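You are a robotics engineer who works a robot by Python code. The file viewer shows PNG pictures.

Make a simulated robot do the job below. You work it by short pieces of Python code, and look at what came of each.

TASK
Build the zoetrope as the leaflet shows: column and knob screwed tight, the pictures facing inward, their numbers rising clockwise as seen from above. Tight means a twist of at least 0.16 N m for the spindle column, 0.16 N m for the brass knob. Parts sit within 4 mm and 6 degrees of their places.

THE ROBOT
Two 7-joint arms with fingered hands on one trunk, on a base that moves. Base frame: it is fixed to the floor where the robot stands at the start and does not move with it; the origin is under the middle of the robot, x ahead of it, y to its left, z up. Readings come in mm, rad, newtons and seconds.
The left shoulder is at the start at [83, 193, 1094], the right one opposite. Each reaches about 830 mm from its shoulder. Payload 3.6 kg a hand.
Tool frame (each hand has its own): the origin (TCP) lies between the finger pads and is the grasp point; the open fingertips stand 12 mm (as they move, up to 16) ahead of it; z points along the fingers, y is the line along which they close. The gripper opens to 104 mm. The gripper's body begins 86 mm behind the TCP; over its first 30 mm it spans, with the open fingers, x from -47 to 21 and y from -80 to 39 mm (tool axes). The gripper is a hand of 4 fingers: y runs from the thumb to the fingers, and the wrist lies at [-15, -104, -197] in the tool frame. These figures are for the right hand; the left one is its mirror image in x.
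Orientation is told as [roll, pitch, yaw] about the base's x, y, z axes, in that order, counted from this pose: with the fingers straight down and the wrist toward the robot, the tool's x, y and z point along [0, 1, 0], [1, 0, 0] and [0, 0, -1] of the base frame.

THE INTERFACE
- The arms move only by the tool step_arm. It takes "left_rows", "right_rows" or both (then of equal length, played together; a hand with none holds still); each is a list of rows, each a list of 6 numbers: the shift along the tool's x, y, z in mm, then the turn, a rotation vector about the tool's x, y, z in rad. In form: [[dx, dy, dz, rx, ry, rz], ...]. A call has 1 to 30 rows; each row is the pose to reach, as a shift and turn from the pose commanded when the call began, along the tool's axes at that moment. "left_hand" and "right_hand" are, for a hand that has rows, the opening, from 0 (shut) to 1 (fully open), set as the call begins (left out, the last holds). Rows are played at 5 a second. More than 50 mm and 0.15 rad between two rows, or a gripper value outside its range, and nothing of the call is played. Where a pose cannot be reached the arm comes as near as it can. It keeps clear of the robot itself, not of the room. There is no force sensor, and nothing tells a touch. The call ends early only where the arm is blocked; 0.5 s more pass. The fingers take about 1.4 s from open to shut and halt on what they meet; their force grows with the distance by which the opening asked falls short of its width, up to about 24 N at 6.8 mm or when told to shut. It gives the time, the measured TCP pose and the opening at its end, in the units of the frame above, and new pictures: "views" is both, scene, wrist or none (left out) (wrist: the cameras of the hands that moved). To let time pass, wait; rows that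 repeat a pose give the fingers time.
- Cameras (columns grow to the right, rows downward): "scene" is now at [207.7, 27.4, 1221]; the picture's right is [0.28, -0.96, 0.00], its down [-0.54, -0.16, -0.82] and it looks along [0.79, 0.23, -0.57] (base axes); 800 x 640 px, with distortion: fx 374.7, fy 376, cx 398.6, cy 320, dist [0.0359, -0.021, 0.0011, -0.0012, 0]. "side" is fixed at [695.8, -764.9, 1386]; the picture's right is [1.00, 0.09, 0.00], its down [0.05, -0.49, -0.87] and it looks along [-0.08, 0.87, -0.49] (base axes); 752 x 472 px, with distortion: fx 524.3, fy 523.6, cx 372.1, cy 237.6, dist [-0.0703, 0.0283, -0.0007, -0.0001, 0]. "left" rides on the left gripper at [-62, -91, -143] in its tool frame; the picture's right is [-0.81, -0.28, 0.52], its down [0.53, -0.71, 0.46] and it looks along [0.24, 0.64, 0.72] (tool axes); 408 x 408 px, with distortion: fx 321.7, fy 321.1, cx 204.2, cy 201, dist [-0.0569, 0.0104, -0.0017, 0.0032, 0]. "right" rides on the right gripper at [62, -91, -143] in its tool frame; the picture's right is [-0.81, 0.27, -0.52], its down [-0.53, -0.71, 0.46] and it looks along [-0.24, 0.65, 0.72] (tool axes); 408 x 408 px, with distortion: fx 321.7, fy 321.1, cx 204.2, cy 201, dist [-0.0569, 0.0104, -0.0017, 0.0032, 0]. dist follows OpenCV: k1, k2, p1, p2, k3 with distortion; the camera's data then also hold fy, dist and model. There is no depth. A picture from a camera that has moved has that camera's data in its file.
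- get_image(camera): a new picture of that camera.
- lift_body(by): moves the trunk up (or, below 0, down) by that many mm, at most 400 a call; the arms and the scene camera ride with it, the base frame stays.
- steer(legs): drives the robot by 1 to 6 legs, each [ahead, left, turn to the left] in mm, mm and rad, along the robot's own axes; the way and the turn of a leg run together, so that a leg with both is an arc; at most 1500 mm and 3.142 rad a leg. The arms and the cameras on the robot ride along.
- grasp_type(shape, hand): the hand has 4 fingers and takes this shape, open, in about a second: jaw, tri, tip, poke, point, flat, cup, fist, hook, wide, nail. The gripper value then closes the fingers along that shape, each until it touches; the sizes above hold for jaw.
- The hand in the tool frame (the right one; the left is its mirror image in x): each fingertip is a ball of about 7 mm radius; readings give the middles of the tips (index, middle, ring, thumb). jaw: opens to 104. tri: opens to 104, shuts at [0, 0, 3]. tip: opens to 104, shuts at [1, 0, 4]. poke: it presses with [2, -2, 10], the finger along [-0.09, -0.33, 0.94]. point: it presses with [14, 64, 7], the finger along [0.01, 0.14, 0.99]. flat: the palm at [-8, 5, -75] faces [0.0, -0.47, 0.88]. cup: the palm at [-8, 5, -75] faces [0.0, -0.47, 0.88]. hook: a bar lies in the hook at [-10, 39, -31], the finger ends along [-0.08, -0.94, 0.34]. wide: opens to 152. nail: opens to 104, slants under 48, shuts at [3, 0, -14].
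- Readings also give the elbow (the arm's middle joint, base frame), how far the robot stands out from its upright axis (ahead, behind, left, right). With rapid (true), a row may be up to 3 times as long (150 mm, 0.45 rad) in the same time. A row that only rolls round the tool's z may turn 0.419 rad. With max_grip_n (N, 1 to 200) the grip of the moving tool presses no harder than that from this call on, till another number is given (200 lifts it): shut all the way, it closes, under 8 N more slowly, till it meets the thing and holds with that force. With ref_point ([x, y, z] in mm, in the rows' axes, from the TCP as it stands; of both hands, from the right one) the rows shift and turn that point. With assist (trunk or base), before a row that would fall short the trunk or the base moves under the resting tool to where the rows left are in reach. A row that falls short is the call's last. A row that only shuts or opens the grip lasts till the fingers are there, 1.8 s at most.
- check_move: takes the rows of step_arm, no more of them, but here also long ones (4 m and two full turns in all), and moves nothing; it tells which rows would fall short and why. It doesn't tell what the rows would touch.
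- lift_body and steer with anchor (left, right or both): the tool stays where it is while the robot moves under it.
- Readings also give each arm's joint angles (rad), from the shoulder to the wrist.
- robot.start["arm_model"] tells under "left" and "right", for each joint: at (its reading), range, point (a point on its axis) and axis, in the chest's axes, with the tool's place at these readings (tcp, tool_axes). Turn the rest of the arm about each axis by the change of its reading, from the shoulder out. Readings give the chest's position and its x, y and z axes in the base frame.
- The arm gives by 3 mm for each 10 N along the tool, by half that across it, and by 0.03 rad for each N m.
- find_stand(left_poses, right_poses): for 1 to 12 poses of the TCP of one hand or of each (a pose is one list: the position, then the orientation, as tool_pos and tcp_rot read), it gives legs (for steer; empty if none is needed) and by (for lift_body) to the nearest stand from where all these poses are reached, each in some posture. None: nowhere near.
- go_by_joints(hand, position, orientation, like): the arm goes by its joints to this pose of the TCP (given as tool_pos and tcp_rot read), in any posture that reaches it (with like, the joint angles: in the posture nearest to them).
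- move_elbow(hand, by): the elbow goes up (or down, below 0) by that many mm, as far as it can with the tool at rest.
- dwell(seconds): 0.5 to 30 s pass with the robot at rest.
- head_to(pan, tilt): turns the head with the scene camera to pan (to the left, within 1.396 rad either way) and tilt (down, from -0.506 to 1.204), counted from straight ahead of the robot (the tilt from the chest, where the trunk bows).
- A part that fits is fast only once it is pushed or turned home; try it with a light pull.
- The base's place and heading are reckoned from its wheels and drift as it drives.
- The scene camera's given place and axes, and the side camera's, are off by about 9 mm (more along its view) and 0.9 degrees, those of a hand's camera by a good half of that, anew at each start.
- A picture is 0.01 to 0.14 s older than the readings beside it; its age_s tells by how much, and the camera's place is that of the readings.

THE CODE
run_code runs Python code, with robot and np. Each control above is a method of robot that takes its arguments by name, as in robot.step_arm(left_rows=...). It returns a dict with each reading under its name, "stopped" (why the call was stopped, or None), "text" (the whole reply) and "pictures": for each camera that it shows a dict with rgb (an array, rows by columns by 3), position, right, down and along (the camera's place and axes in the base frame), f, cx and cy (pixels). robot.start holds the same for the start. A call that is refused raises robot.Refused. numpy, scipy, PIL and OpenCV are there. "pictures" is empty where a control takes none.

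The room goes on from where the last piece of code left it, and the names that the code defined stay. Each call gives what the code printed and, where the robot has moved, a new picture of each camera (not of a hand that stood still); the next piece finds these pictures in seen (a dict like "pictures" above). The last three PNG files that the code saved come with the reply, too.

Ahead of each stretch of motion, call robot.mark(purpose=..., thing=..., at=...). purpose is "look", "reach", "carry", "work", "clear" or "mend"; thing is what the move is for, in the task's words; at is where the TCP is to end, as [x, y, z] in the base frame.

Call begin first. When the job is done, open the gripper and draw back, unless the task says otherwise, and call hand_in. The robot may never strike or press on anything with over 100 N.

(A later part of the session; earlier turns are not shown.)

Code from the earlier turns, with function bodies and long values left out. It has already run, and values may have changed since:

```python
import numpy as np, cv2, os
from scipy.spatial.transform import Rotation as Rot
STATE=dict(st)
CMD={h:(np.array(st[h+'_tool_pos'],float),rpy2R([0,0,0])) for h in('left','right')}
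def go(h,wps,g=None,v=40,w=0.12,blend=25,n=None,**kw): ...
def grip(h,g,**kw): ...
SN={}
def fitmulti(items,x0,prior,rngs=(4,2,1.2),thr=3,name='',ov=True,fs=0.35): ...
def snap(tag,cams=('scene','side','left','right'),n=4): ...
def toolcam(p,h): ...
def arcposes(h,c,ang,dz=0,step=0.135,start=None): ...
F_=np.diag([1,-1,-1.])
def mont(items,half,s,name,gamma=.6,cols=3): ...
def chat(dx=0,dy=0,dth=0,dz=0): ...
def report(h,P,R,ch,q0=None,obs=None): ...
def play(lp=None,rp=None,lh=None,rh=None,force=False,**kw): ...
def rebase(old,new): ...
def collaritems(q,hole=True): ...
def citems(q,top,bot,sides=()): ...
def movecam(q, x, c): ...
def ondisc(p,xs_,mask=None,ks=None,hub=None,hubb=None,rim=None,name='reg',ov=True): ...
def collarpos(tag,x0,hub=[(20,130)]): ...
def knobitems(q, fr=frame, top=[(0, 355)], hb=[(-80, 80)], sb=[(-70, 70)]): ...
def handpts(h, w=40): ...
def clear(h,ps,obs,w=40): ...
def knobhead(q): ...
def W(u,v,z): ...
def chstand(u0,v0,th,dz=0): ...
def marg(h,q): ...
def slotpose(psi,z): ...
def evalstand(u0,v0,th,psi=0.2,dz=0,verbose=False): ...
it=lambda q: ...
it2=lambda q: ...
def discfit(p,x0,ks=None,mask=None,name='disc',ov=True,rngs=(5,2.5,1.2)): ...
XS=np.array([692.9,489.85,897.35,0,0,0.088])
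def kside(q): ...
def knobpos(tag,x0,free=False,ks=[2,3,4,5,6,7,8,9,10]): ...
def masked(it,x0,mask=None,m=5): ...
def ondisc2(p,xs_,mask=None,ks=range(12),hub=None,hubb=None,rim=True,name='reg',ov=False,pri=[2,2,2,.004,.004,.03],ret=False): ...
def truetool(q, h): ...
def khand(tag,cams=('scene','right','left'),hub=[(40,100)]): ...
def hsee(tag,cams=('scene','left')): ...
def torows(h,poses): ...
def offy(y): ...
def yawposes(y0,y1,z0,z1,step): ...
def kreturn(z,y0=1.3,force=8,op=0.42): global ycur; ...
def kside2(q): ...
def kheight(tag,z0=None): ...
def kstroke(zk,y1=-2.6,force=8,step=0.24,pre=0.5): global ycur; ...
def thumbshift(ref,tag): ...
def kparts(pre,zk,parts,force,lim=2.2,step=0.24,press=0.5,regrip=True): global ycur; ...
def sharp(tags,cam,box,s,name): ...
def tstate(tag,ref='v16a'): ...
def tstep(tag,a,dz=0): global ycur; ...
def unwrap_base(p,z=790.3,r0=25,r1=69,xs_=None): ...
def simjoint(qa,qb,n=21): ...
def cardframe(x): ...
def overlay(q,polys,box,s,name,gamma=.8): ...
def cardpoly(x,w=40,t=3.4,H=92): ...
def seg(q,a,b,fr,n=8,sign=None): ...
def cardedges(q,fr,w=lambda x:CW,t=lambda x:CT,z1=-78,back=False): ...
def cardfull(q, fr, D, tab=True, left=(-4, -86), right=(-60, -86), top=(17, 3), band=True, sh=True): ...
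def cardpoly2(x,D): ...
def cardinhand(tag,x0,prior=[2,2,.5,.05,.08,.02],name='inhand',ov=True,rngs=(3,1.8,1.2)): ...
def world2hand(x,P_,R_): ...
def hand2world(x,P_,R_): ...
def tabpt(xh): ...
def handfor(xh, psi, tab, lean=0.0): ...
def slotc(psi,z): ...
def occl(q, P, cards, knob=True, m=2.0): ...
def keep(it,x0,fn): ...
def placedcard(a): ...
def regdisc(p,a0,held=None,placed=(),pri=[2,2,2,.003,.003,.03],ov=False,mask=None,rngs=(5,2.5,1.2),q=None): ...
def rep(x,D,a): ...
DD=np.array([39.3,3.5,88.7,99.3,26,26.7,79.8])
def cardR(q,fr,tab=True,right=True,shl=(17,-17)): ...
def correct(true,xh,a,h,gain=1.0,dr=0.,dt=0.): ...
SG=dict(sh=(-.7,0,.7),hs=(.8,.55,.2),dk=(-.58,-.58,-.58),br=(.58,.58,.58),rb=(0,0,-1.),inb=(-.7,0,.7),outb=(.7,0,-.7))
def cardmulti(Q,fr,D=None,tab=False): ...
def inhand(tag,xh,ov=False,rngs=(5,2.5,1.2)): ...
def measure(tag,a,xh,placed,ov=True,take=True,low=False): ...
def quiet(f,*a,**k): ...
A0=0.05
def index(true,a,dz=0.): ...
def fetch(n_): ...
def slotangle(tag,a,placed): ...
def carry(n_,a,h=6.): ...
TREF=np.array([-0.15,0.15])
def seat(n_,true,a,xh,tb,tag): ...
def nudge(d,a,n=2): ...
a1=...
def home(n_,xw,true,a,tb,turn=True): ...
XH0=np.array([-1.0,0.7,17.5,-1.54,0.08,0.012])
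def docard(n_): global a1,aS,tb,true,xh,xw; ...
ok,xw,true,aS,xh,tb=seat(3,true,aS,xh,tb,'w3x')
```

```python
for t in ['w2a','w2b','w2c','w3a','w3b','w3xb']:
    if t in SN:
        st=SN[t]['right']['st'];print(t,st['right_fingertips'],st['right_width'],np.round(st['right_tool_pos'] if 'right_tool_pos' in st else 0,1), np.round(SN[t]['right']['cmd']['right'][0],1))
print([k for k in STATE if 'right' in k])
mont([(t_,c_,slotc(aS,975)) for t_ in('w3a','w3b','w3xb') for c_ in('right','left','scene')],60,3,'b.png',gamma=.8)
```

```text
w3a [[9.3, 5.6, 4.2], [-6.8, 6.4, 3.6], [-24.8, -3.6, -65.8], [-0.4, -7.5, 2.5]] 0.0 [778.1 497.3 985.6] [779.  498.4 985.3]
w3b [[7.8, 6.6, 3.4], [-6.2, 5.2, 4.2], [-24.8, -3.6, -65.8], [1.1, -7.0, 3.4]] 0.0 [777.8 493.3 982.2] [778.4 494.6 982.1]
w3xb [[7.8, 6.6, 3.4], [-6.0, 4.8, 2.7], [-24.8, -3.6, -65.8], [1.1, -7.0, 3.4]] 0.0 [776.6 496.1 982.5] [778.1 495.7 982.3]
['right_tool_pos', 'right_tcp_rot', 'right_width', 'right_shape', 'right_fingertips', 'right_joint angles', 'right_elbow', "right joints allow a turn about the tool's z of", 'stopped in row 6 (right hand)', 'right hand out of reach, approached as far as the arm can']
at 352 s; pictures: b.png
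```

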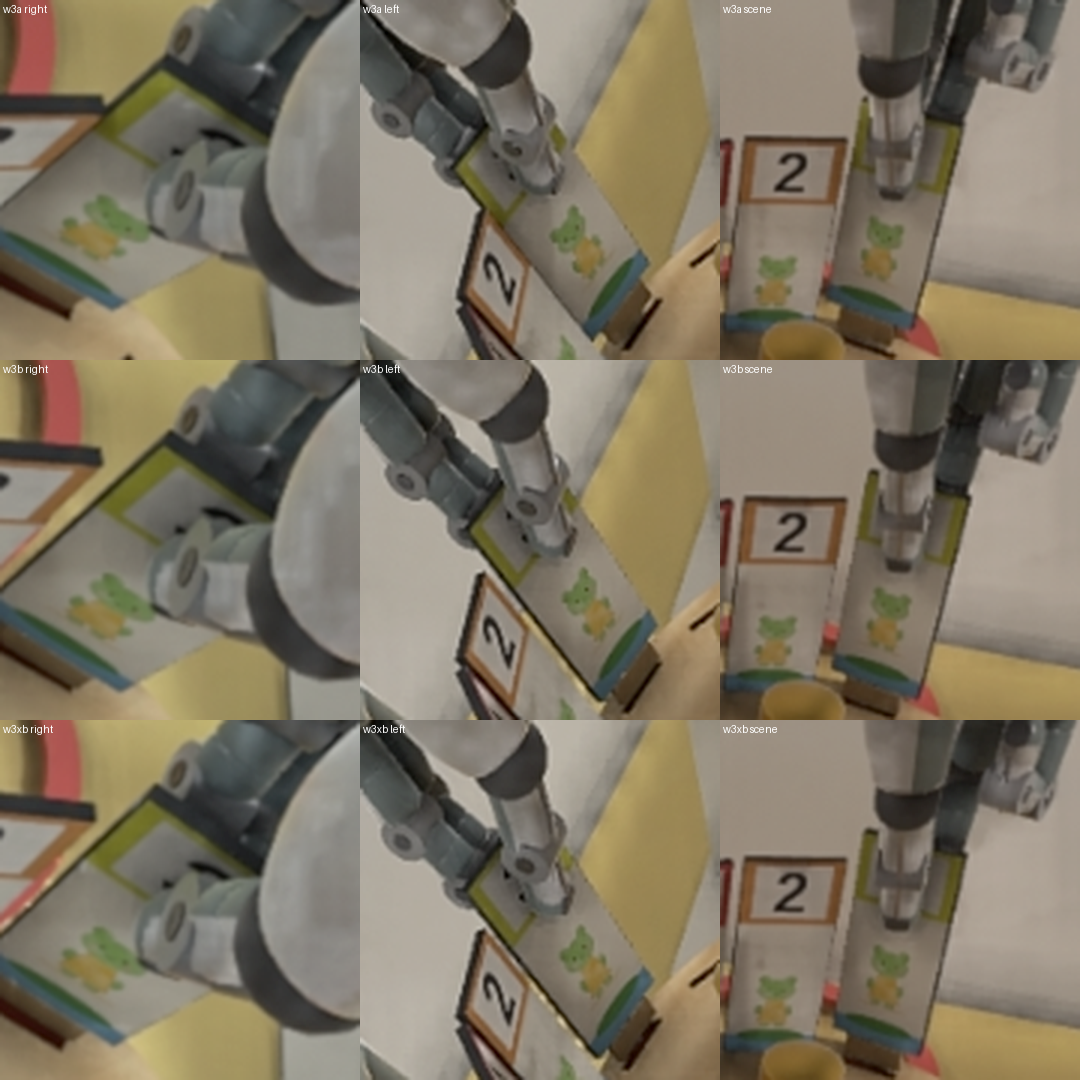

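```python
e=TREF-tb[:2];p,R=CMD['right'];dv=Rot.from_euler('z',aS).apply([e[0],e[1],1.6-tb[2]]);Rn=Rot.from_euler('z',0.02).as_matrix()@R
play(rp=[(p+dv*0.6,Rn),(p+dv,Rn)])
xw,true,aS,xh,tb=quiet(measure,'w3y',aS,xh,[1,2],low=True,ov=False);print(xh,STATE['right_fingertips'])
mont([(t_,c_,slotc(aS,903)) for t_ in('w3y',) for c_ in('right','left','scene')],26,7,'b.png',gamma=.8)
```

```text
right pos [774.3 496.4 981.4] rpy [ 0.014 -0.072  0.172] err [-1.2 -0.7  0.3] [ 0.002  0.002 -0.   ] w 0.0 q [ 2.18  0.17 -1.4   1.46  0.88 -1.61  1.36]
inhand [ 2.202 -0.002 16.471 -1.668  0.047 -0.035] +- [0.313 0.453 0.609 0.007 0.003 0.005] inl 41/44 md 0.09
card [772.726 498.71  998.294   0.08   -0.025  -0.014] +- [0.279 0.242 0.209 0.006 0.003 0.004] inl 117/128 md 0.11
  disc angle 0.0830 [ 0. -0.]
  tab radial,tangential,height [-0.87  0.63  0.89] yaw,lean,roll [-0.005 -0.022 -0.015]
  tab radial,tangential,height [-1.23  0.82  1.69] yaw,lean,roll [-0.003 -0.025 -0.014]
[ 2.362  0.553 17.305 -1.666  0.045 -0.034] [[8.9, 7.2, 3.8], [-6.0, 4.8, 2.7], [-24.8, -3.6, -65.8], [1.1, -7.0, 3.4]]
at 353 s; pictures: scene, right, side, b.png
```

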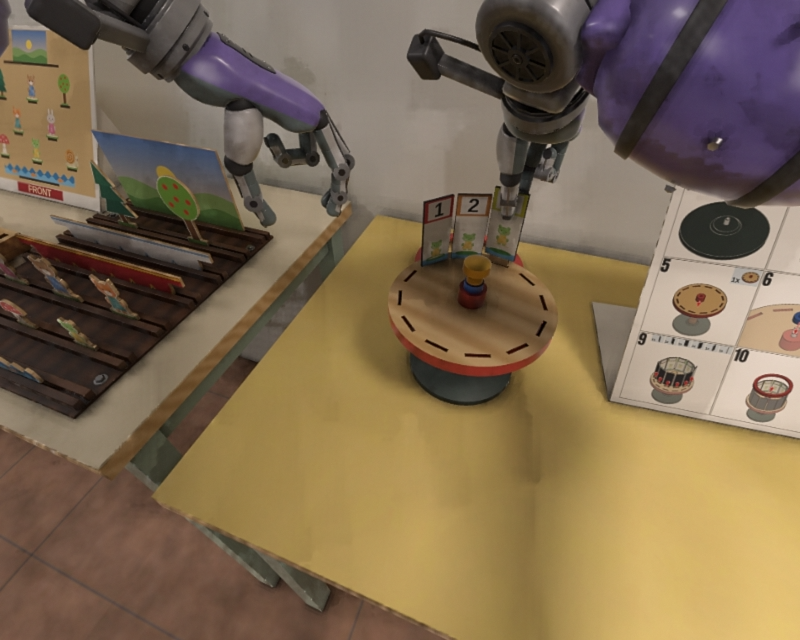

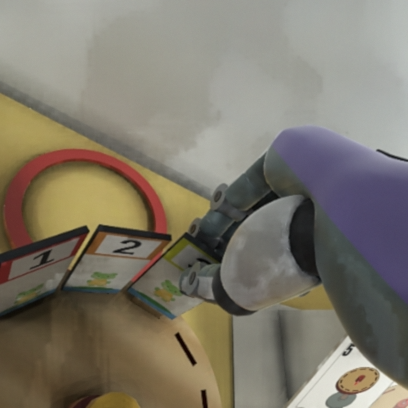

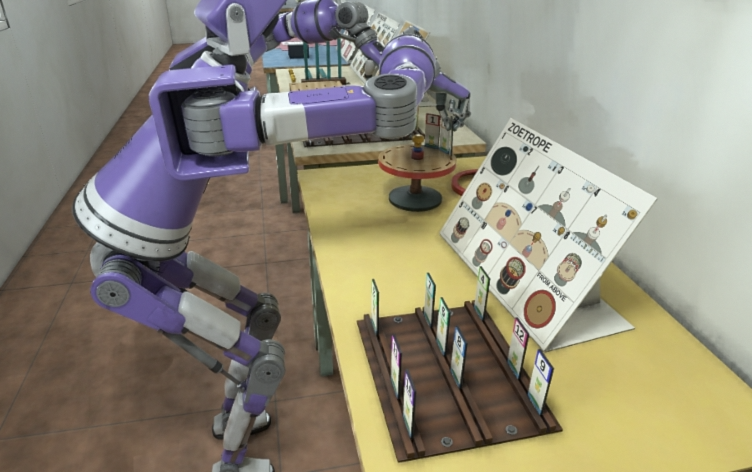

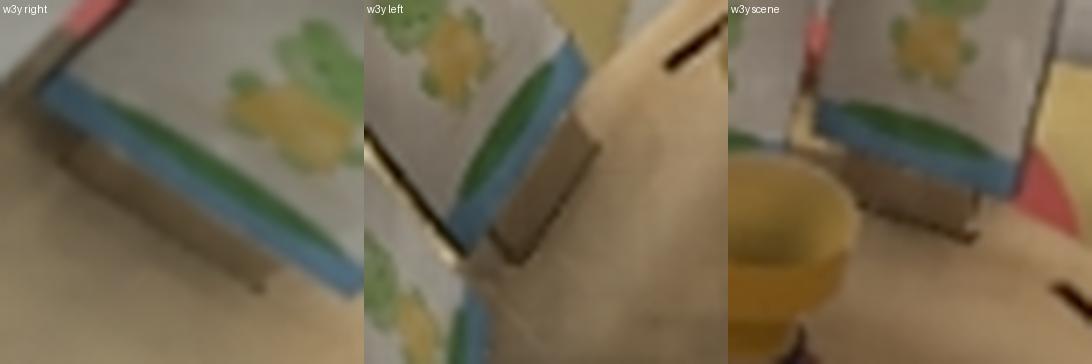

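```python
e=(TREF-tb[:2])*0.85;nudge([e[0],e[1],-tb[2]-3.0],aS,3)
xw,true,aS,xh,tb=quiet(measure,'w3z',aS,xh,[1,2],low=True,ov=False);print(xh,STATE['right_fingertips'])
mont([(t_,c_,slotc(aS,903)) for t_ in('w3z',) for c_ in('right','left','scene')],26,7,'b.png',gamma=.8)
```

```text
right pos [774.7 496.9 978. ] rpy [ 0.016 -0.074  0.17 ] err [-1.7  0.3  1.6] [ 0.004 -0.    -0.002] w 0.0 q [ 2.17  0.17 -1.4   1.46  0.87 -1.6   1.36]
inhand [ 1.585 -0.043 17.269 -1.67   0.053  0.007] +- [0.316 0.397 0.498 0.008 0.003 0.006] inl 40/44 md 0.03
card [774.632 497.818 996.156   0.062  -0.024   0.028] +- [0.371 0.267 0.255 0.008 0.004 0.005] inl 91/124 md 0.13
  disc angle 0.1150 [0.032 0.032]
  tab radial,tangential,height [ 0.75  1.32 -0.79] yaw,lean,roll [-0.047 -0.02   0.031]
  tab radial,tangential,height [ 0.61  1.16 -0.43] yaw,lean,roll [-0.053 -0.024  0.028]
[ 1.793  0.399 17.668 -1.676  0.05   0.004] [[8.9, 7.2, 3.8], [-6.0, 4.8, 2.7], [-24.8, -3.6, -65.8], [1.1, -7.0, 3.4]]
at 354 s; pictures: scene, right, side, b.png
```

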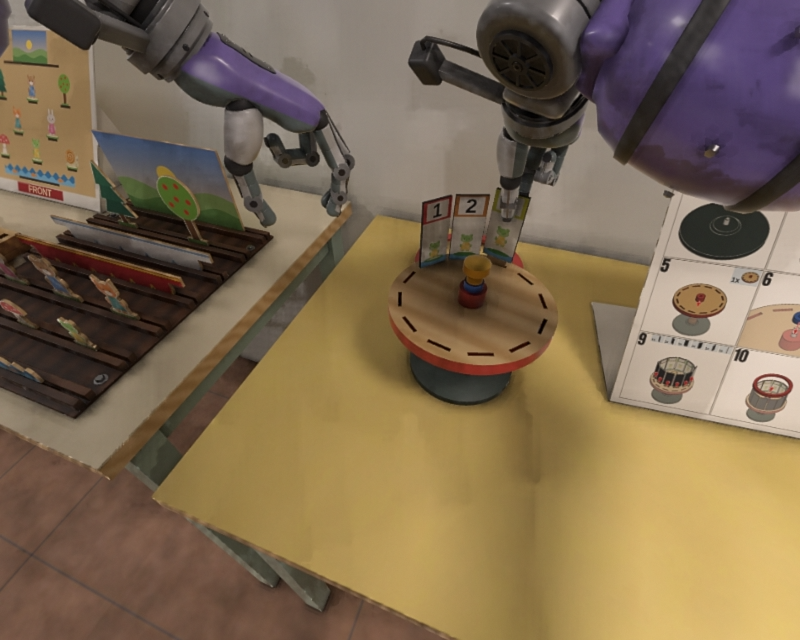

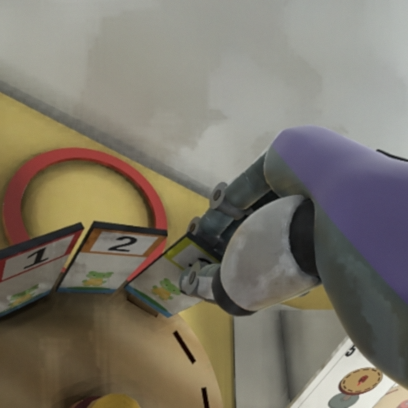

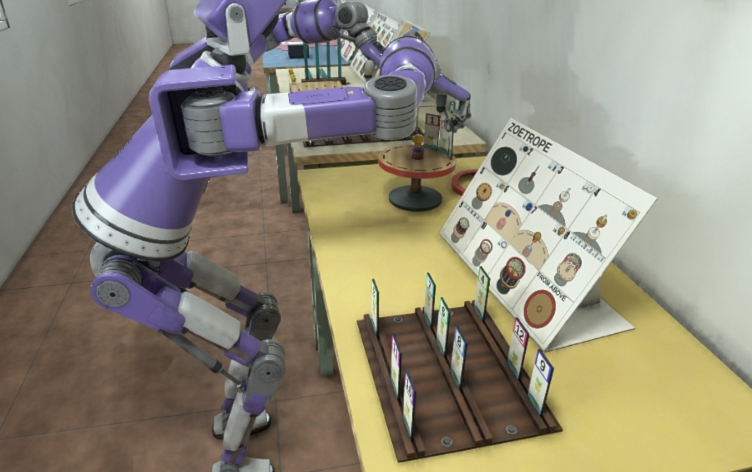

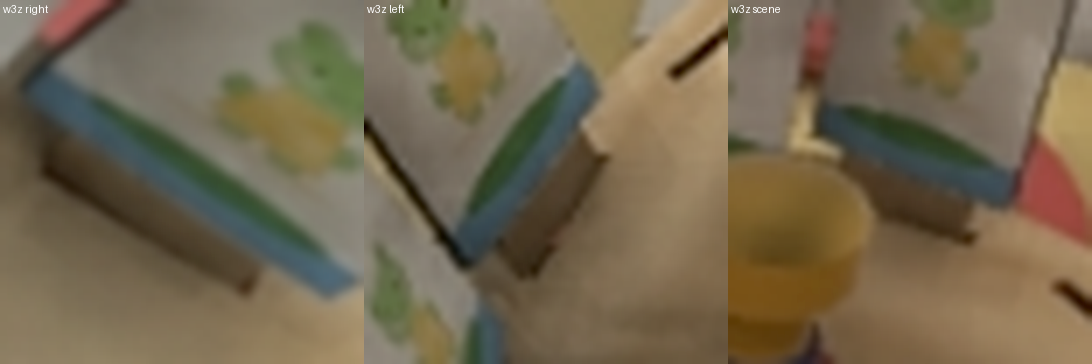

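```python
CN=np.array([0,-13.,-99.3])
def handat(xh,a,rho,d,lean=0.,dyaw=0.):
    # hand pose with the tab's right corner at d=(radial,tangential,height) from the middle of the slot at angle a
    c,R=cardframe(xh);Rw=Rot.from_euler('ZYX',[a+dyaw,lean,rho]).as_matrix();RF=Rw@R.T
    P=slotc(a,897.35)+Rot.from_euler('z',a).apply(d);return (P-RF@(c+R@CN),RF@F_)
def corner(xw,a,pt=CN):
    c,R=cardframe(xw);return Rot.from_euler('z',-a).apply(c+R@pt-slotc(a,897.35))
def tocmd(tg,true,dz=0.):
    pc,Rc_=CMD['right'];return (pc+(tg[0]-true[0])+np.array([0,0,dz]),(tg[1]@true[1].T)@Rc_)
print(corner(xw,aS),corner(xw,aS,CN*[1,-1,1]),(true[0]-CMD['right'][0]).round(2))
c0=corner(xw,aS);r0=xw[5]
ps=[tocmd(handat(xh,aS,r0+(0.14-r0)*f,[c0[0]+(-0.15-c0[0])*f,c0[1],c0[2]+(-1.3-c0[2])*f],lean=xw[4]*(1-f),dyaw=(xw[3]-aS)*(1-f)),true,dz=1.3*min(1,2*f)) for f in(0.25,0.7,1)]
print(np.round(torows('right',ps),3))
robot.mark(purpose='carry',thing='card 3',at=[float(x) for x in slotc(aS,969)])
play(rp=ps)
xw,true,aS,xh,tb=quiet(measure,'w3e',aS,xh,[1,2],low=True,ov=True);print(xh,corner(xw,aS),(true[0]-CMD['right'][0]).round(2))
mont([(t_,c_,slotc(aS,903)) for t_ in('w3e',) for c_ in('right','left','scene')],26,7,'b.png',gamma=.8)
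```

```text
[ -0.077 -11.819  -0.788] [ 1.296 14.134 -0.067] [ 0.18 -0.02  2.09]
[[-2.324  0.173 -0.758  0.003  0.029 -0.012]
 [-6.513  0.598 -1.421  0.01   0.082 -0.033]
 [-9.302  0.955 -1.301  0.015  0.118 -0.046]]
right pos [778.3 487.5 979.1] rpy [ 0.125 -0.064  0.216] err [-0.6 -0.1  1.4] [-0.001 -0.003 -0.004] w 0.0 q [ 2.13  0.27 -1.34  1.55  0.89 -1.52  1.35]
inhand [ 2.497  0.189 17.526 -1.765  0.045 -0.037] +- [0.358 0.476 0.62  0.008 0.004 0.007] inl 39/44 md 0.07
card [778.062 488.752 995.955   0.033   0.009   0.099] +- [0.297 0.308 0.222 0.007 0.003 0.006] inl 121/129 md 0.13
  disc angle 0.0950 [-0.02 -0.02]
  tab radial,tangential,height [-0.26  0.62  1.23] yaw,lean,roll [-0.064  0.005  0.096]
  tab radial,tangential,height [ 0.37  0.68 -0.2 ] yaw,lean,roll [-0.062  0.009  0.099]
[ 1.962 -0.697 16.061 -1.764  0.049 -0.035] [ -0.443 -12.226  -1.489] [-0.48  1.25  2.05]
at 355 s; pictures: scene, right, side, a.png, b.png
```

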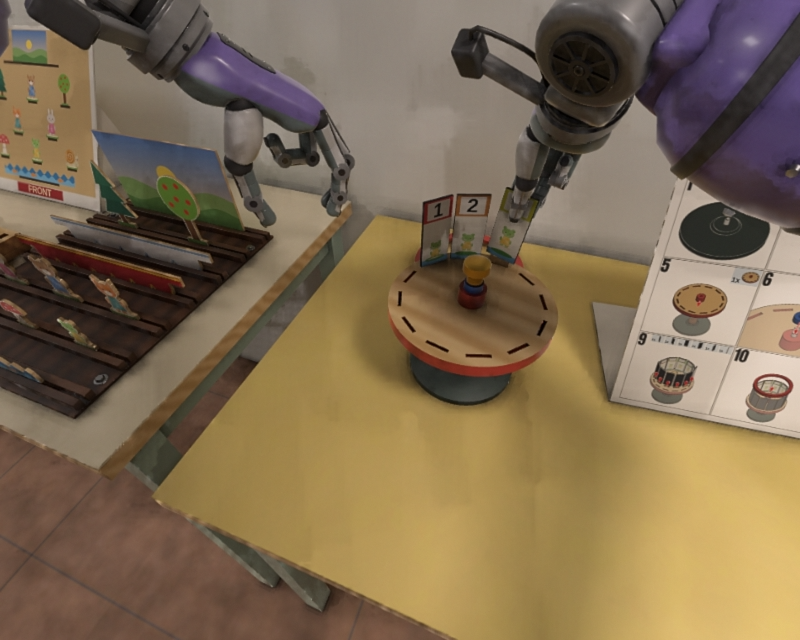

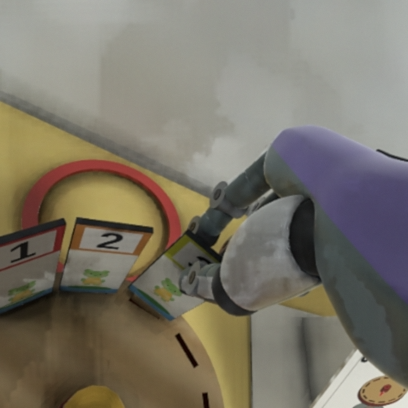

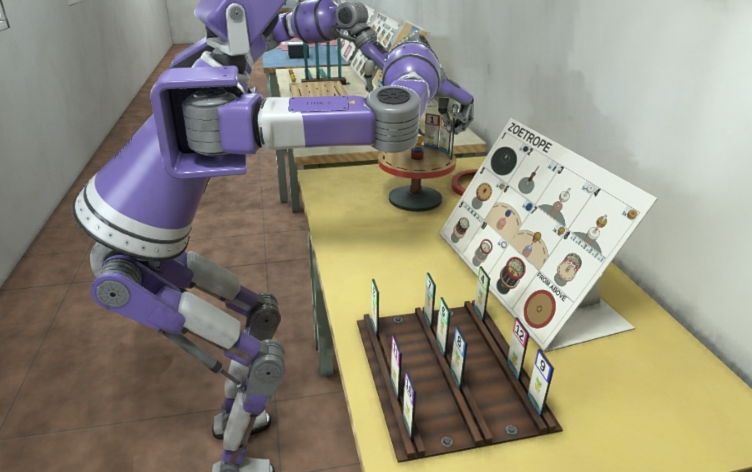

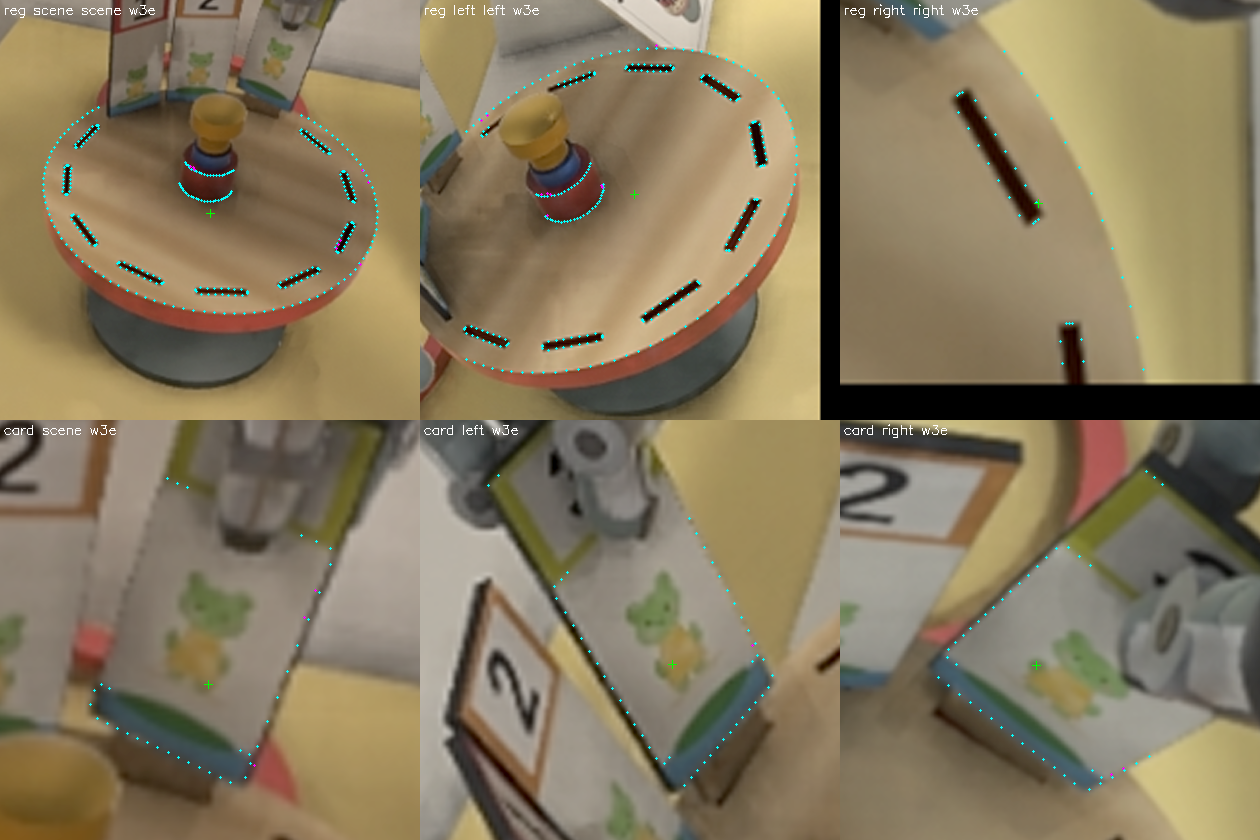

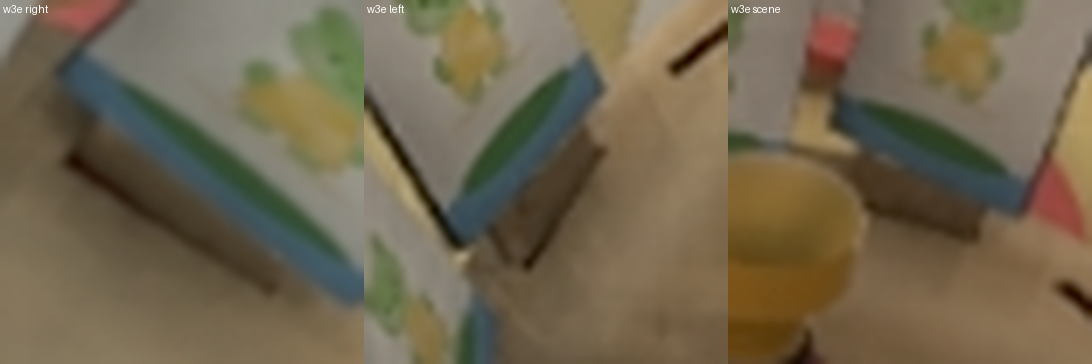

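```python
c0=corner(xw,aS);r0=xw[5];y0=xw[3]-aS
ps=[tocmd(handat(xh,aS,r0+(0.13-r0)*f,[c0[0]+(-0.15-c0[0])*f,c0[1],-1.3],lean=0,dyaw=y0*(1-f)),true,dz=1.7) for f in(0,0.5,1)]
print(np.round(torows('right',ps),3))
play(rp=ps)
xw,true,aS,xh,tb=quiet(measure,'w3f',aS,xh,[1,2],low=True,ov=False);print(xh,corner(xw,aS),(true[0]-CMD['right'][0]).round(2),STATE['right_fingertips'])
mont([(t_,c_,slotc(aS,903)) for t_ in('w3f',) for c_ in('right','left','scene')],26,7,'b.png',gamma=.8)
```

```text
[[ 0.387 -0.643 -1.907 -0.009 -0.002 -0.001]
 [-0.868 -0.792 -2.115 -0.008  0.016 -0.031]
 [-2.14  -0.864 -2.301 -0.006  0.033 -0.062]]
right pos [777.4 483.5 980.1] rpy [ 0.151 -0.079  0.28 ] err [-1.  -1.5  0.4] [-0.003 -0.004  0.   ] w 0.0 q [ 2.11  0.32 -1.33  1.6   0.89 -1.46  1.31]
inhand [ 1.688 -1.943 15.997 -1.672  0.083  0.005] +- [0.296 0.411 0.51  0.008 0.003 0.005] inl 41/44 md 0.09
card [778.658 485.049 997.302   0.189   0.017   0.163] +- [0.353 0.284 0.221 0.007 0.003 0.005] inl 119/129 md 0.11
  disc angle 0.0918 [-0.003 -0.004]
  tab radial,tangential,height [-2.26  3.3   2.04] yaw,lean,roll [0.102 0.018 0.163]
  tab radial,tangential,height [-2.25  3.19  1.97] yaw,lean,roll [0.097 0.017 0.163]
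[ 1.671 -1.723 15.971 -1.677  0.081  0.004] [-1.049 -9.586 -0.129] [-0.4   0.61  1.51] [[8.8, 7.6, 3.7], [-7.7, 6.1, 3.9], [-24.8, -3.6, -65.8], [1.1, -7.0, 3.4]]
at 356 s; pictures: scene, right, side, b.png
```

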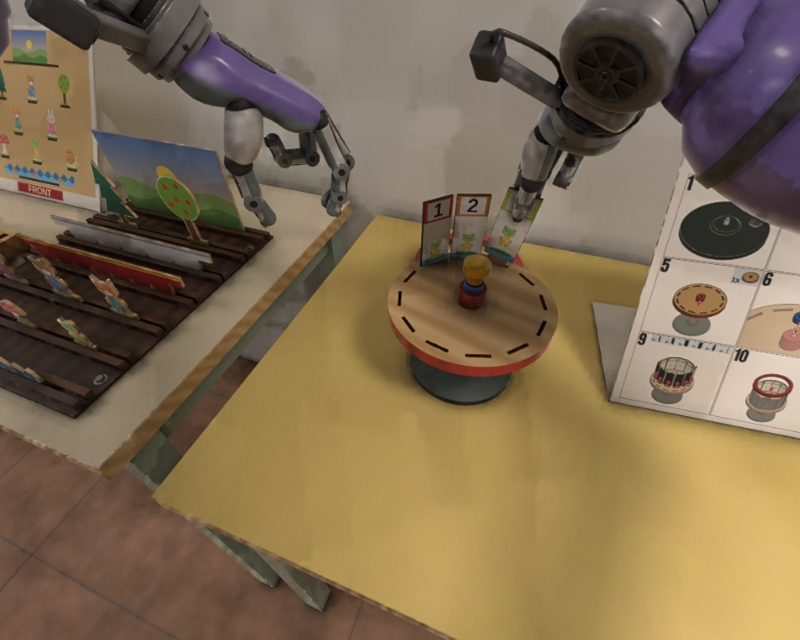

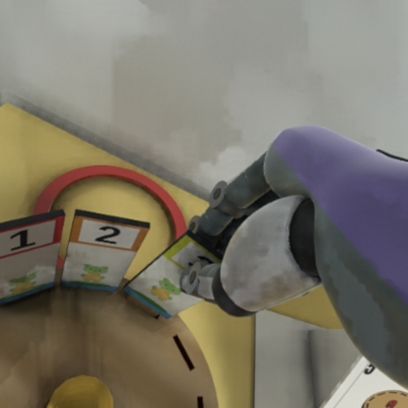

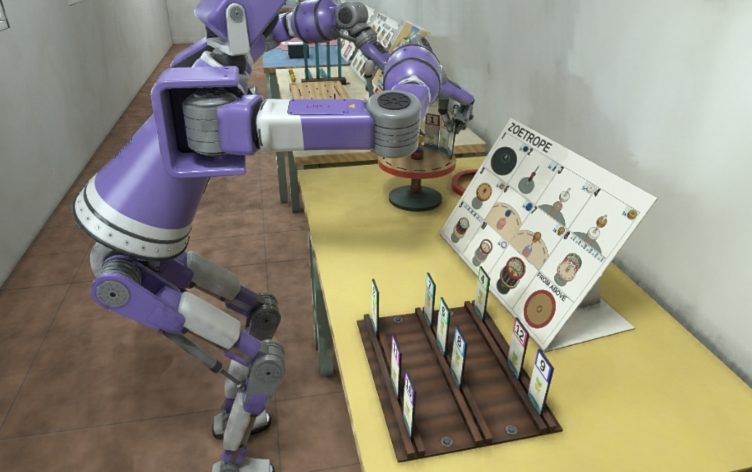

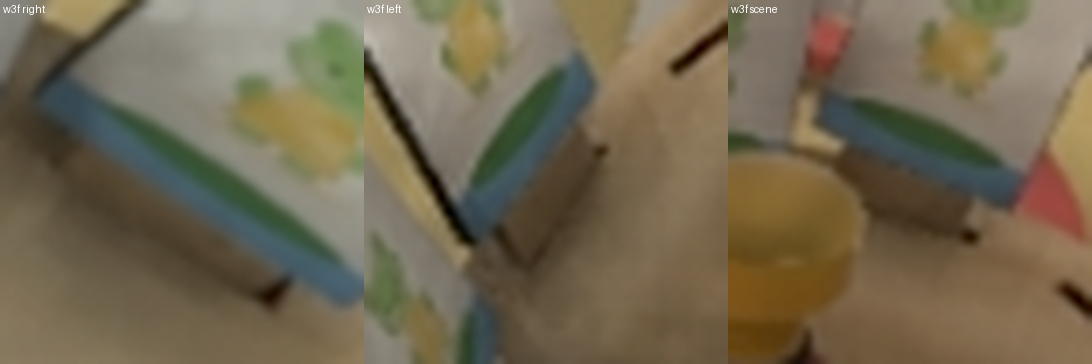

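```python
ps=[tocmd(handat(xh,aS,0.15,[-0.15,-10.8,h_],lean=0,dyaw=0),true) for h_ in(0.4,0.3,-1.0,-2.3)]
print(np.round(torows('right',ps),3))
play(rp=ps)
xw,true,aS,xh,tb=quiet(measure,'w3g',aS,xh,[1,2],low=True,ov=False);print(xh,corner(xw,aS),(true[0]-CMD['right'][0]).round(2),STATE['right_fingertips'])
mont([(t_,c_,slotc(aS,903)) for t_ in('w3g',) for c_ in('right','left','scene')],26,7,'b.png',gamma=.8)
```

```text
[[-0.045 -0.762 -0.637 -0.03  -0.022  0.092]
 [-0.06  -0.77  -0.538 -0.03  -0.022  0.092]
 [-0.26  -0.869  0.743 -0.03  -0.022  0.092]
 [-0.46  -0.968  2.023 -0.03  -0.022  0.092]]
right pos [777.2 483.8 978.7] rpy [ 0.144 -0.092  0.187] err [-0.5 -0.9  1.2] [0.003 0.001 0.003] w 0.0 q [ 2.12  0.29 -1.36  1.6   0.85 -1.52  1.42]
inhand [ 1.534 -2.208 15.926 -1.671  0.092  0.012] +- [0.304 0.397 0.496 0.007 0.003 0.005] inl 43/44 md 0.05
card [777.336 484.072 997.433   0.091   0.008   0.158] +- [0.333 0.255 0.245 0.007 0.003 0.005] inl 99/129 md 0.12
  disc angle 0.0870 [-0.005 -0.005]
  tab radial,tangential,height [-0.75  2.72  0.89] yaw,lean,roll [0.01  0.014 0.161]
  tab radial,tangential,height [-1.24  2.57  2.03] yaw,lean,roll [0.004 0.008 0.158]
[ 1.943 -1.179 17.173 -1.676  0.085  0.009] [ -1.201 -10.267  -0.021] [-0.04 -0.05  2.59] [[8.8, 7.6, 3.7], [-7.7, 6.1, 3.9], [-24.8, -3.6, -65.8], [1.1, -7.0, 3.4]]
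at 357 s; pictures: scene, right, side, b.png
```

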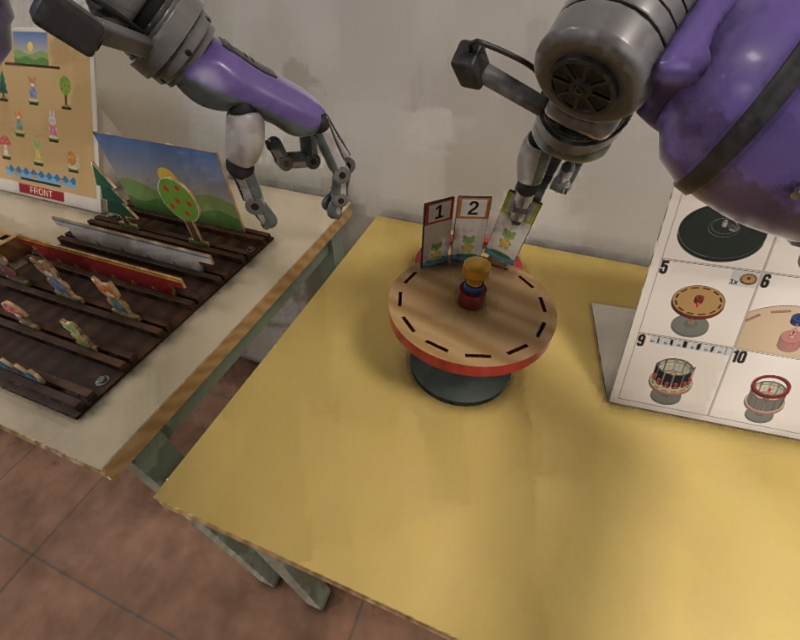

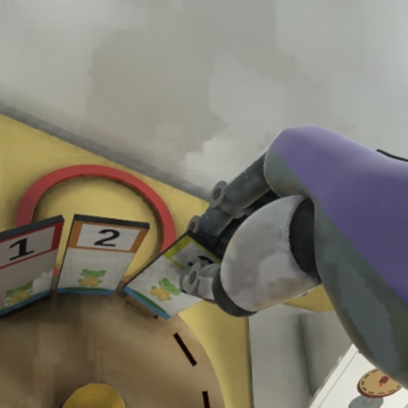

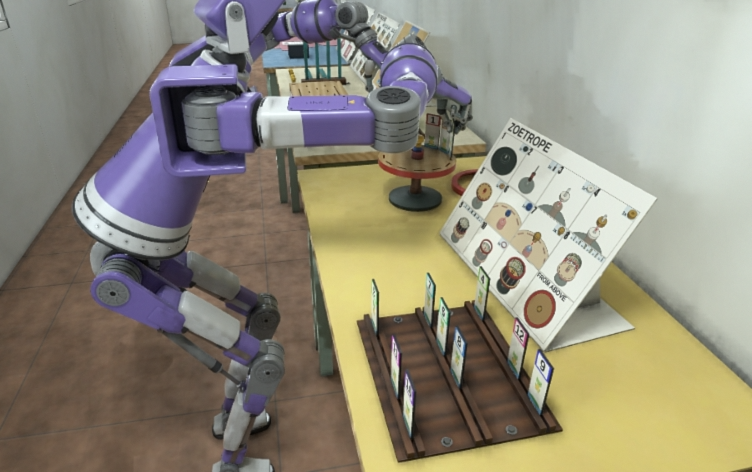

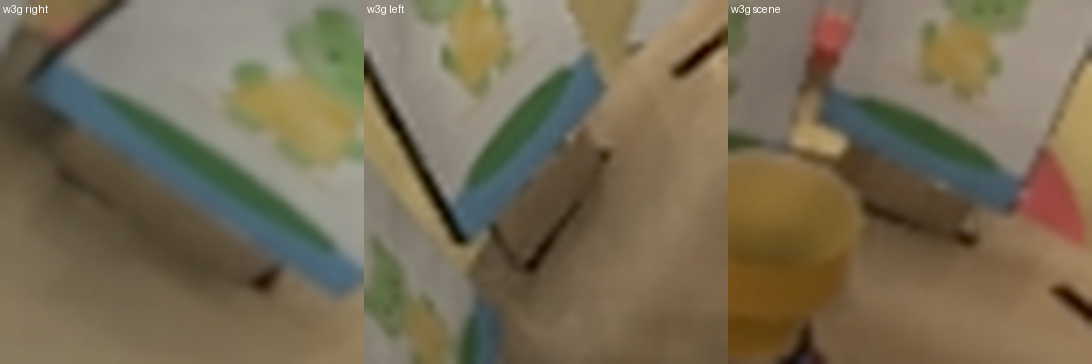

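```python
def offs(ds,a):
    p,R=CMD['right'];Ra=Rot.from_euler('z',a);return [(p+Ra.apply(d),R) for d in ds]
play(rp=offs([(1.0,0,1.2),(2.2,0,1.2),(2.4,0,0.8),(1.0,0,0.0)],aS))
xw,true,aS,xh,tb=quiet(measure,'w3h',aS,xh,[1,2],low=True,ov=False);print(xh,corner(xw,aS),(true[0]-CMD['right'][0]).round(2),STATE['right_fingertips'])
mont([(t_,c_,slotc(aS,903)) for t_ in('w3h',) for c_ in('right','left','scene')],26,7,'b.png',gamma=.8)
```

```text
right pos [779.2 485.5 977. ] rpy [ 0.142 -0.092  0.187] err [ 0.5  0.7 -0.5] [0.001 0.001 0.003] w 0.0 q [ 2.12  0.29 -1.36  1.59  0.85 -1.52  1.41]
inhand [ 1.932 -1.413 17.043 -1.67   0.091  0.006] +- [0.329 0.453 0.592 0.008 0.003 0.006] inl 41/44 md 0.09
card [778.899 484.869 995.281   0.101   0.012   0.155] +- [0.301 0.261 0.217 0.006 0.003 0.005] inl 120/129 md 0.10
  disc angle 0.0906 [0.004 0.003]
  tab radial,tangential,height [-0.32  2.72  0.3 ] yaw,lean,roll [0.014 0.011 0.156]
  tab radial,tangential,height [-0.14  2.62 -0.16] yaw,lean,roll [0.01  0.012 0.155]
[ 1.794 -1.564 16.587 -1.674  0.091  0.005] [ -0.036 -10.224  -2.177] [0.1  0.65 1.01] [[8.8, 7.6, 3.7], [-7.7, 6.1, 3.9], [-24.8, -3.6, -65.8], [1.1, -7.0, 3.4]]
at 358 s; pictures: scene, side, b.png
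```

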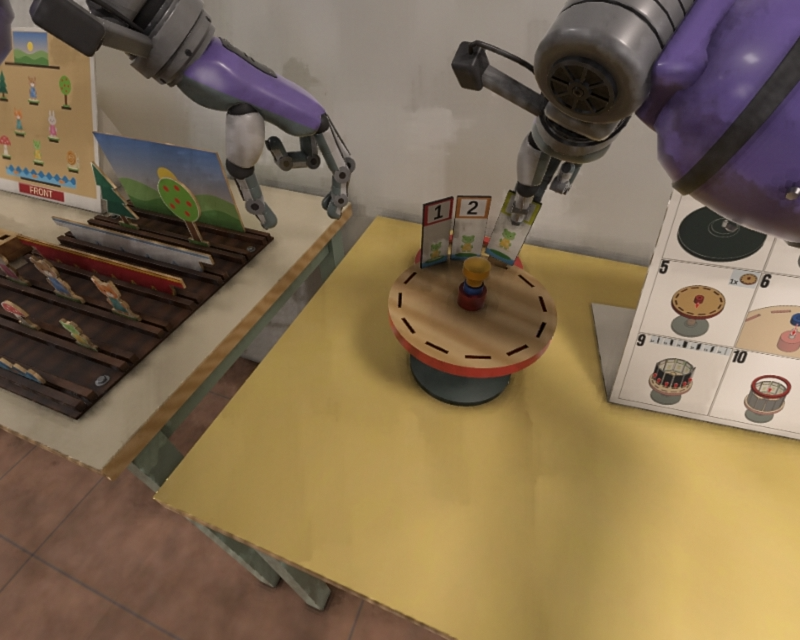

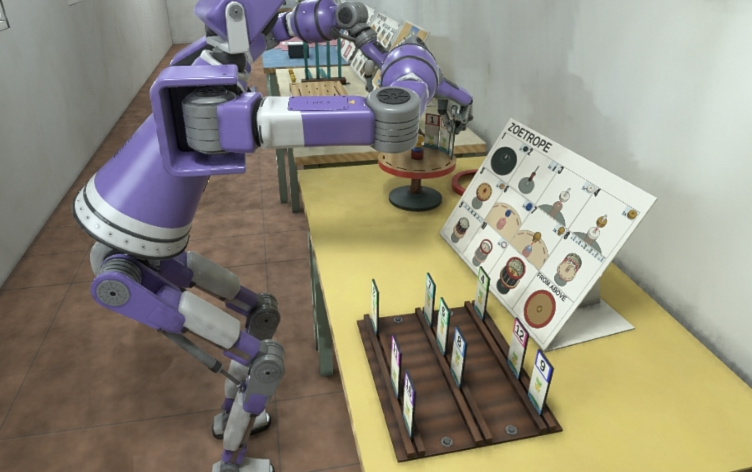

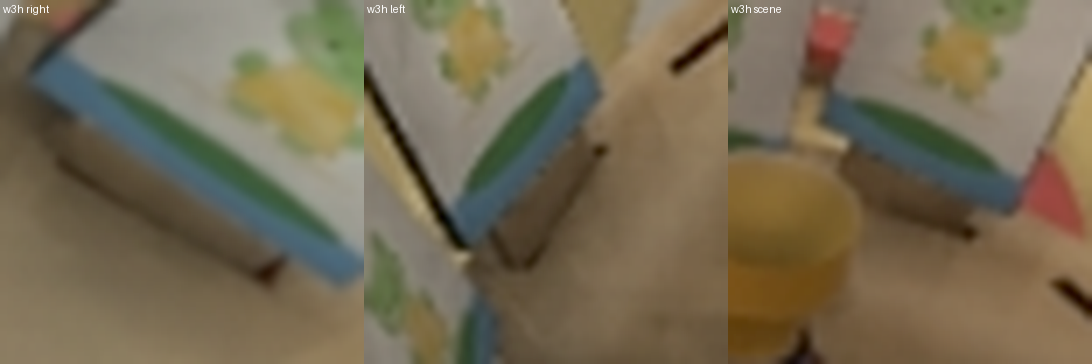

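```python
def slidein(xw,true,a,xh,upto=4):
    c0=corner(xw,a);r0=xw[5];k=r0/0.15
    seq=[(min(c0[1],-12.5),min(c0[2],-2.0*k),r0),(-14.0,min(c0[2],-2.5*k),r0*0.97),(-14.6,min(c0[2],-3.4*k),0.12*k),(-15.0,-3.0-1.8*k,0.07*k),(-15.2,-7.5,0.015),(-15.3,-11.5,0),(-15.3,-11.5,0)][:upto]
    return [tocmd(handat(xh,a,r,[0,y,h_],lean=xw[4]*max(0,1-i/3),dyaw=(xw[3]-a)*max(0,1-(i+1)/2)+min(0,y+13)/84),true) for i,(y,h_,r) in enumerate(seq)]
ps=slidein(xw,true,aS,xh);print(np.round(torows('right',ps),3))
play(rp=ps)
xw,true,aS,xh,tb=quiet(measure,'w3i',aS-0.02,xh,[1,2],low=True,ov=False);print(xh,corner(xw,aS),(true[0]-CMD['right'][0]).round(2),STATE['right_fingertips'])
mont([(t_,c_,slotc(aS,903)) for t_ in('w3i',) for c_ in('right','left','scene')],26,7,'b.png',gamma=.8)
```

```text
[[-2.25  -0.187 -0.336 -0.001 -0.     0.005]
 [-3.377 -0.689 -0.136 -0.007 -0.007  0.021]
 [-1.894 -0.925  0.983 -0.009 -0.034  0.025]
 [ 1.785 -0.925  3.01  -0.007 -0.086  0.025]]
right pos [777.7 488.4 975.9] rpy [ 0.058 -0.096  0.154] err [0.1 1.6 1.2] [ 0.001  0.001 -0.004] w 0.0 q [ 2.14  0.23 -1.39  1.54  0.84 -1.59  1.41]
inhand [ 1.178 -1.784 16.499 -1.673  0.1    0.013] +- [0.292 0.417 0.53  0.008 0.003 0.005] inl 42/44 md 0.09
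card [777.891 488.198 992.365   0.057   0.009   0.08 ] +- [0.295 0.256 0.219 0.006 0.003 0.004] inl 116/126 md 0.10
  disc angle 0.0744 [0.004 0.003]
  tab radial,tangential,height [-0.01  0.01 -4.17] yaw,lean,roll [-0.015  0.011  0.08 ]
  tab radial,tangential,height [-0.14 -0.03 -3.96] yaw,lean,roll [-0.018  0.009  0.08 ]
[ 1.203 -1.521 16.732 -1.675  0.099  0.012] [ -0.375 -12.983  -5.001] [0.39 1.18 0.8 ] [[8.8, 7.6, 3.7], [-9.5, 6.2, 3.7], [-24.8, -3.6, -65.8], [1.1, -7.0, 3.4]]
at 360 s; pictures: scene, right, side, b.png
```

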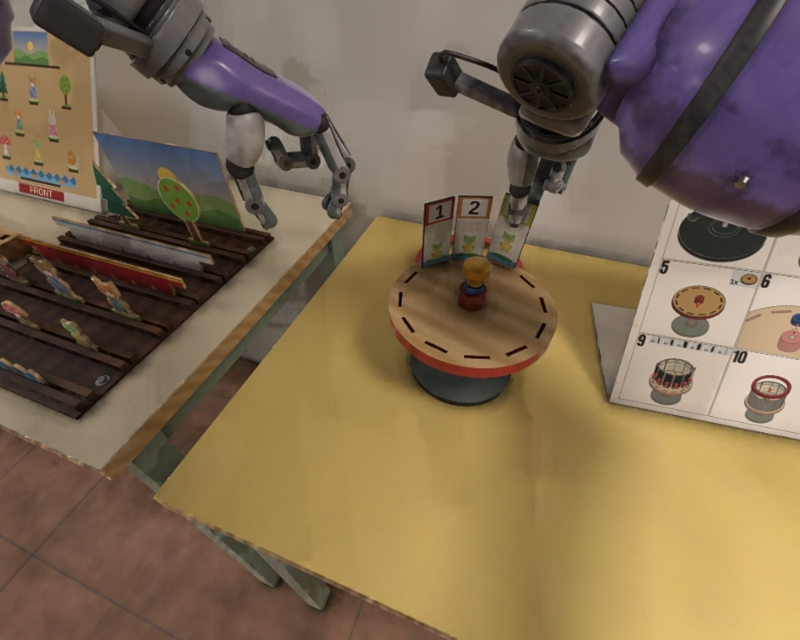

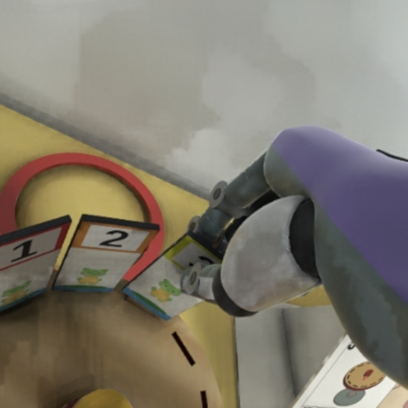

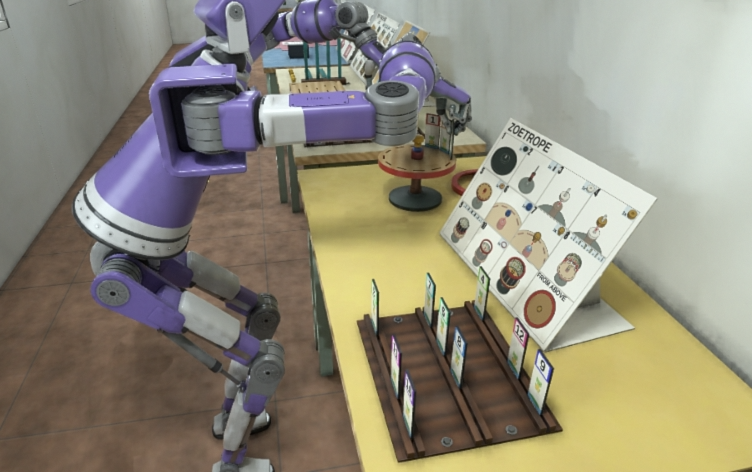

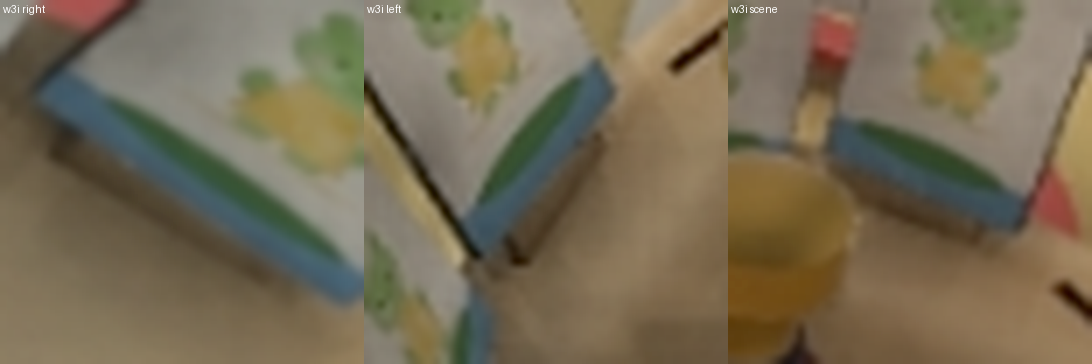

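```python
def indexed(ps,true,a_end):
    # after the last pose of ps (card home), turn the disc on by one slot with the held card
    p,R=ps[-1];off=CMD['right'][0]-true[0]
    return ps+arcposes('right',XS[:2]+off[:2],A0+np.pi/6-a_end-0.012,0,0.11,start=(p+np.array([0,0,0.5]),R))
ps=[tocmd(handat(xh,aS,r,[0,-13,h_]),true) for r,h_ in((0.025,-7.3),(0,-10.3),(0,-11.5),(0,-11.5))]
robot.mark(purpose='work',thing='card 3',at=[float(x) for x in slotc(A0+np.pi/6,969)])
play(rp=indexed(ps,true,aS))
xw,true,a1,xh,tb=quiet(measure,'w3d',A0+np.pi/6,xh,[1,2],low=True,ov=False);print(xh)
```

```text
right pos [765.  532.6 969.4] rpy [-0.021 -0.096  0.671] err [0.3 0.4 1.3] [0.001 0.003 0.   ] w 0.0 q [ 2.14  0.2  -1.39  1.46  0.96 -1.3   0.92]
inhand [ 0.8   -1.327 16.688 -1.667  0.091  0.011] +- [0.318 0.388 0.492 0.008 0.003 0.006] inl 41/44 md 0.07
card [762.949 533.476 986.824   0.576  -0.01    0.001] +- [0.559 0.343 0.595 0.011 0.006 0.006] inl 54/75 md 0.21
  disc angle 0.5507 [-0.023 -0.023]
  tab radial,tangential,height [  0.04   0.38 -10.66] yaw,lean,roll [ 0.018 -0.008  0.   ]
  tab radial,tangential,height [-0.51  0.63 -9.82] yaw,lean,roll [ 0.026 -0.01   0.001]
[ 1.044 -0.709 17.597 -1.66   0.089  0.012]
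at 362 s; pictures: scene, right, side
```

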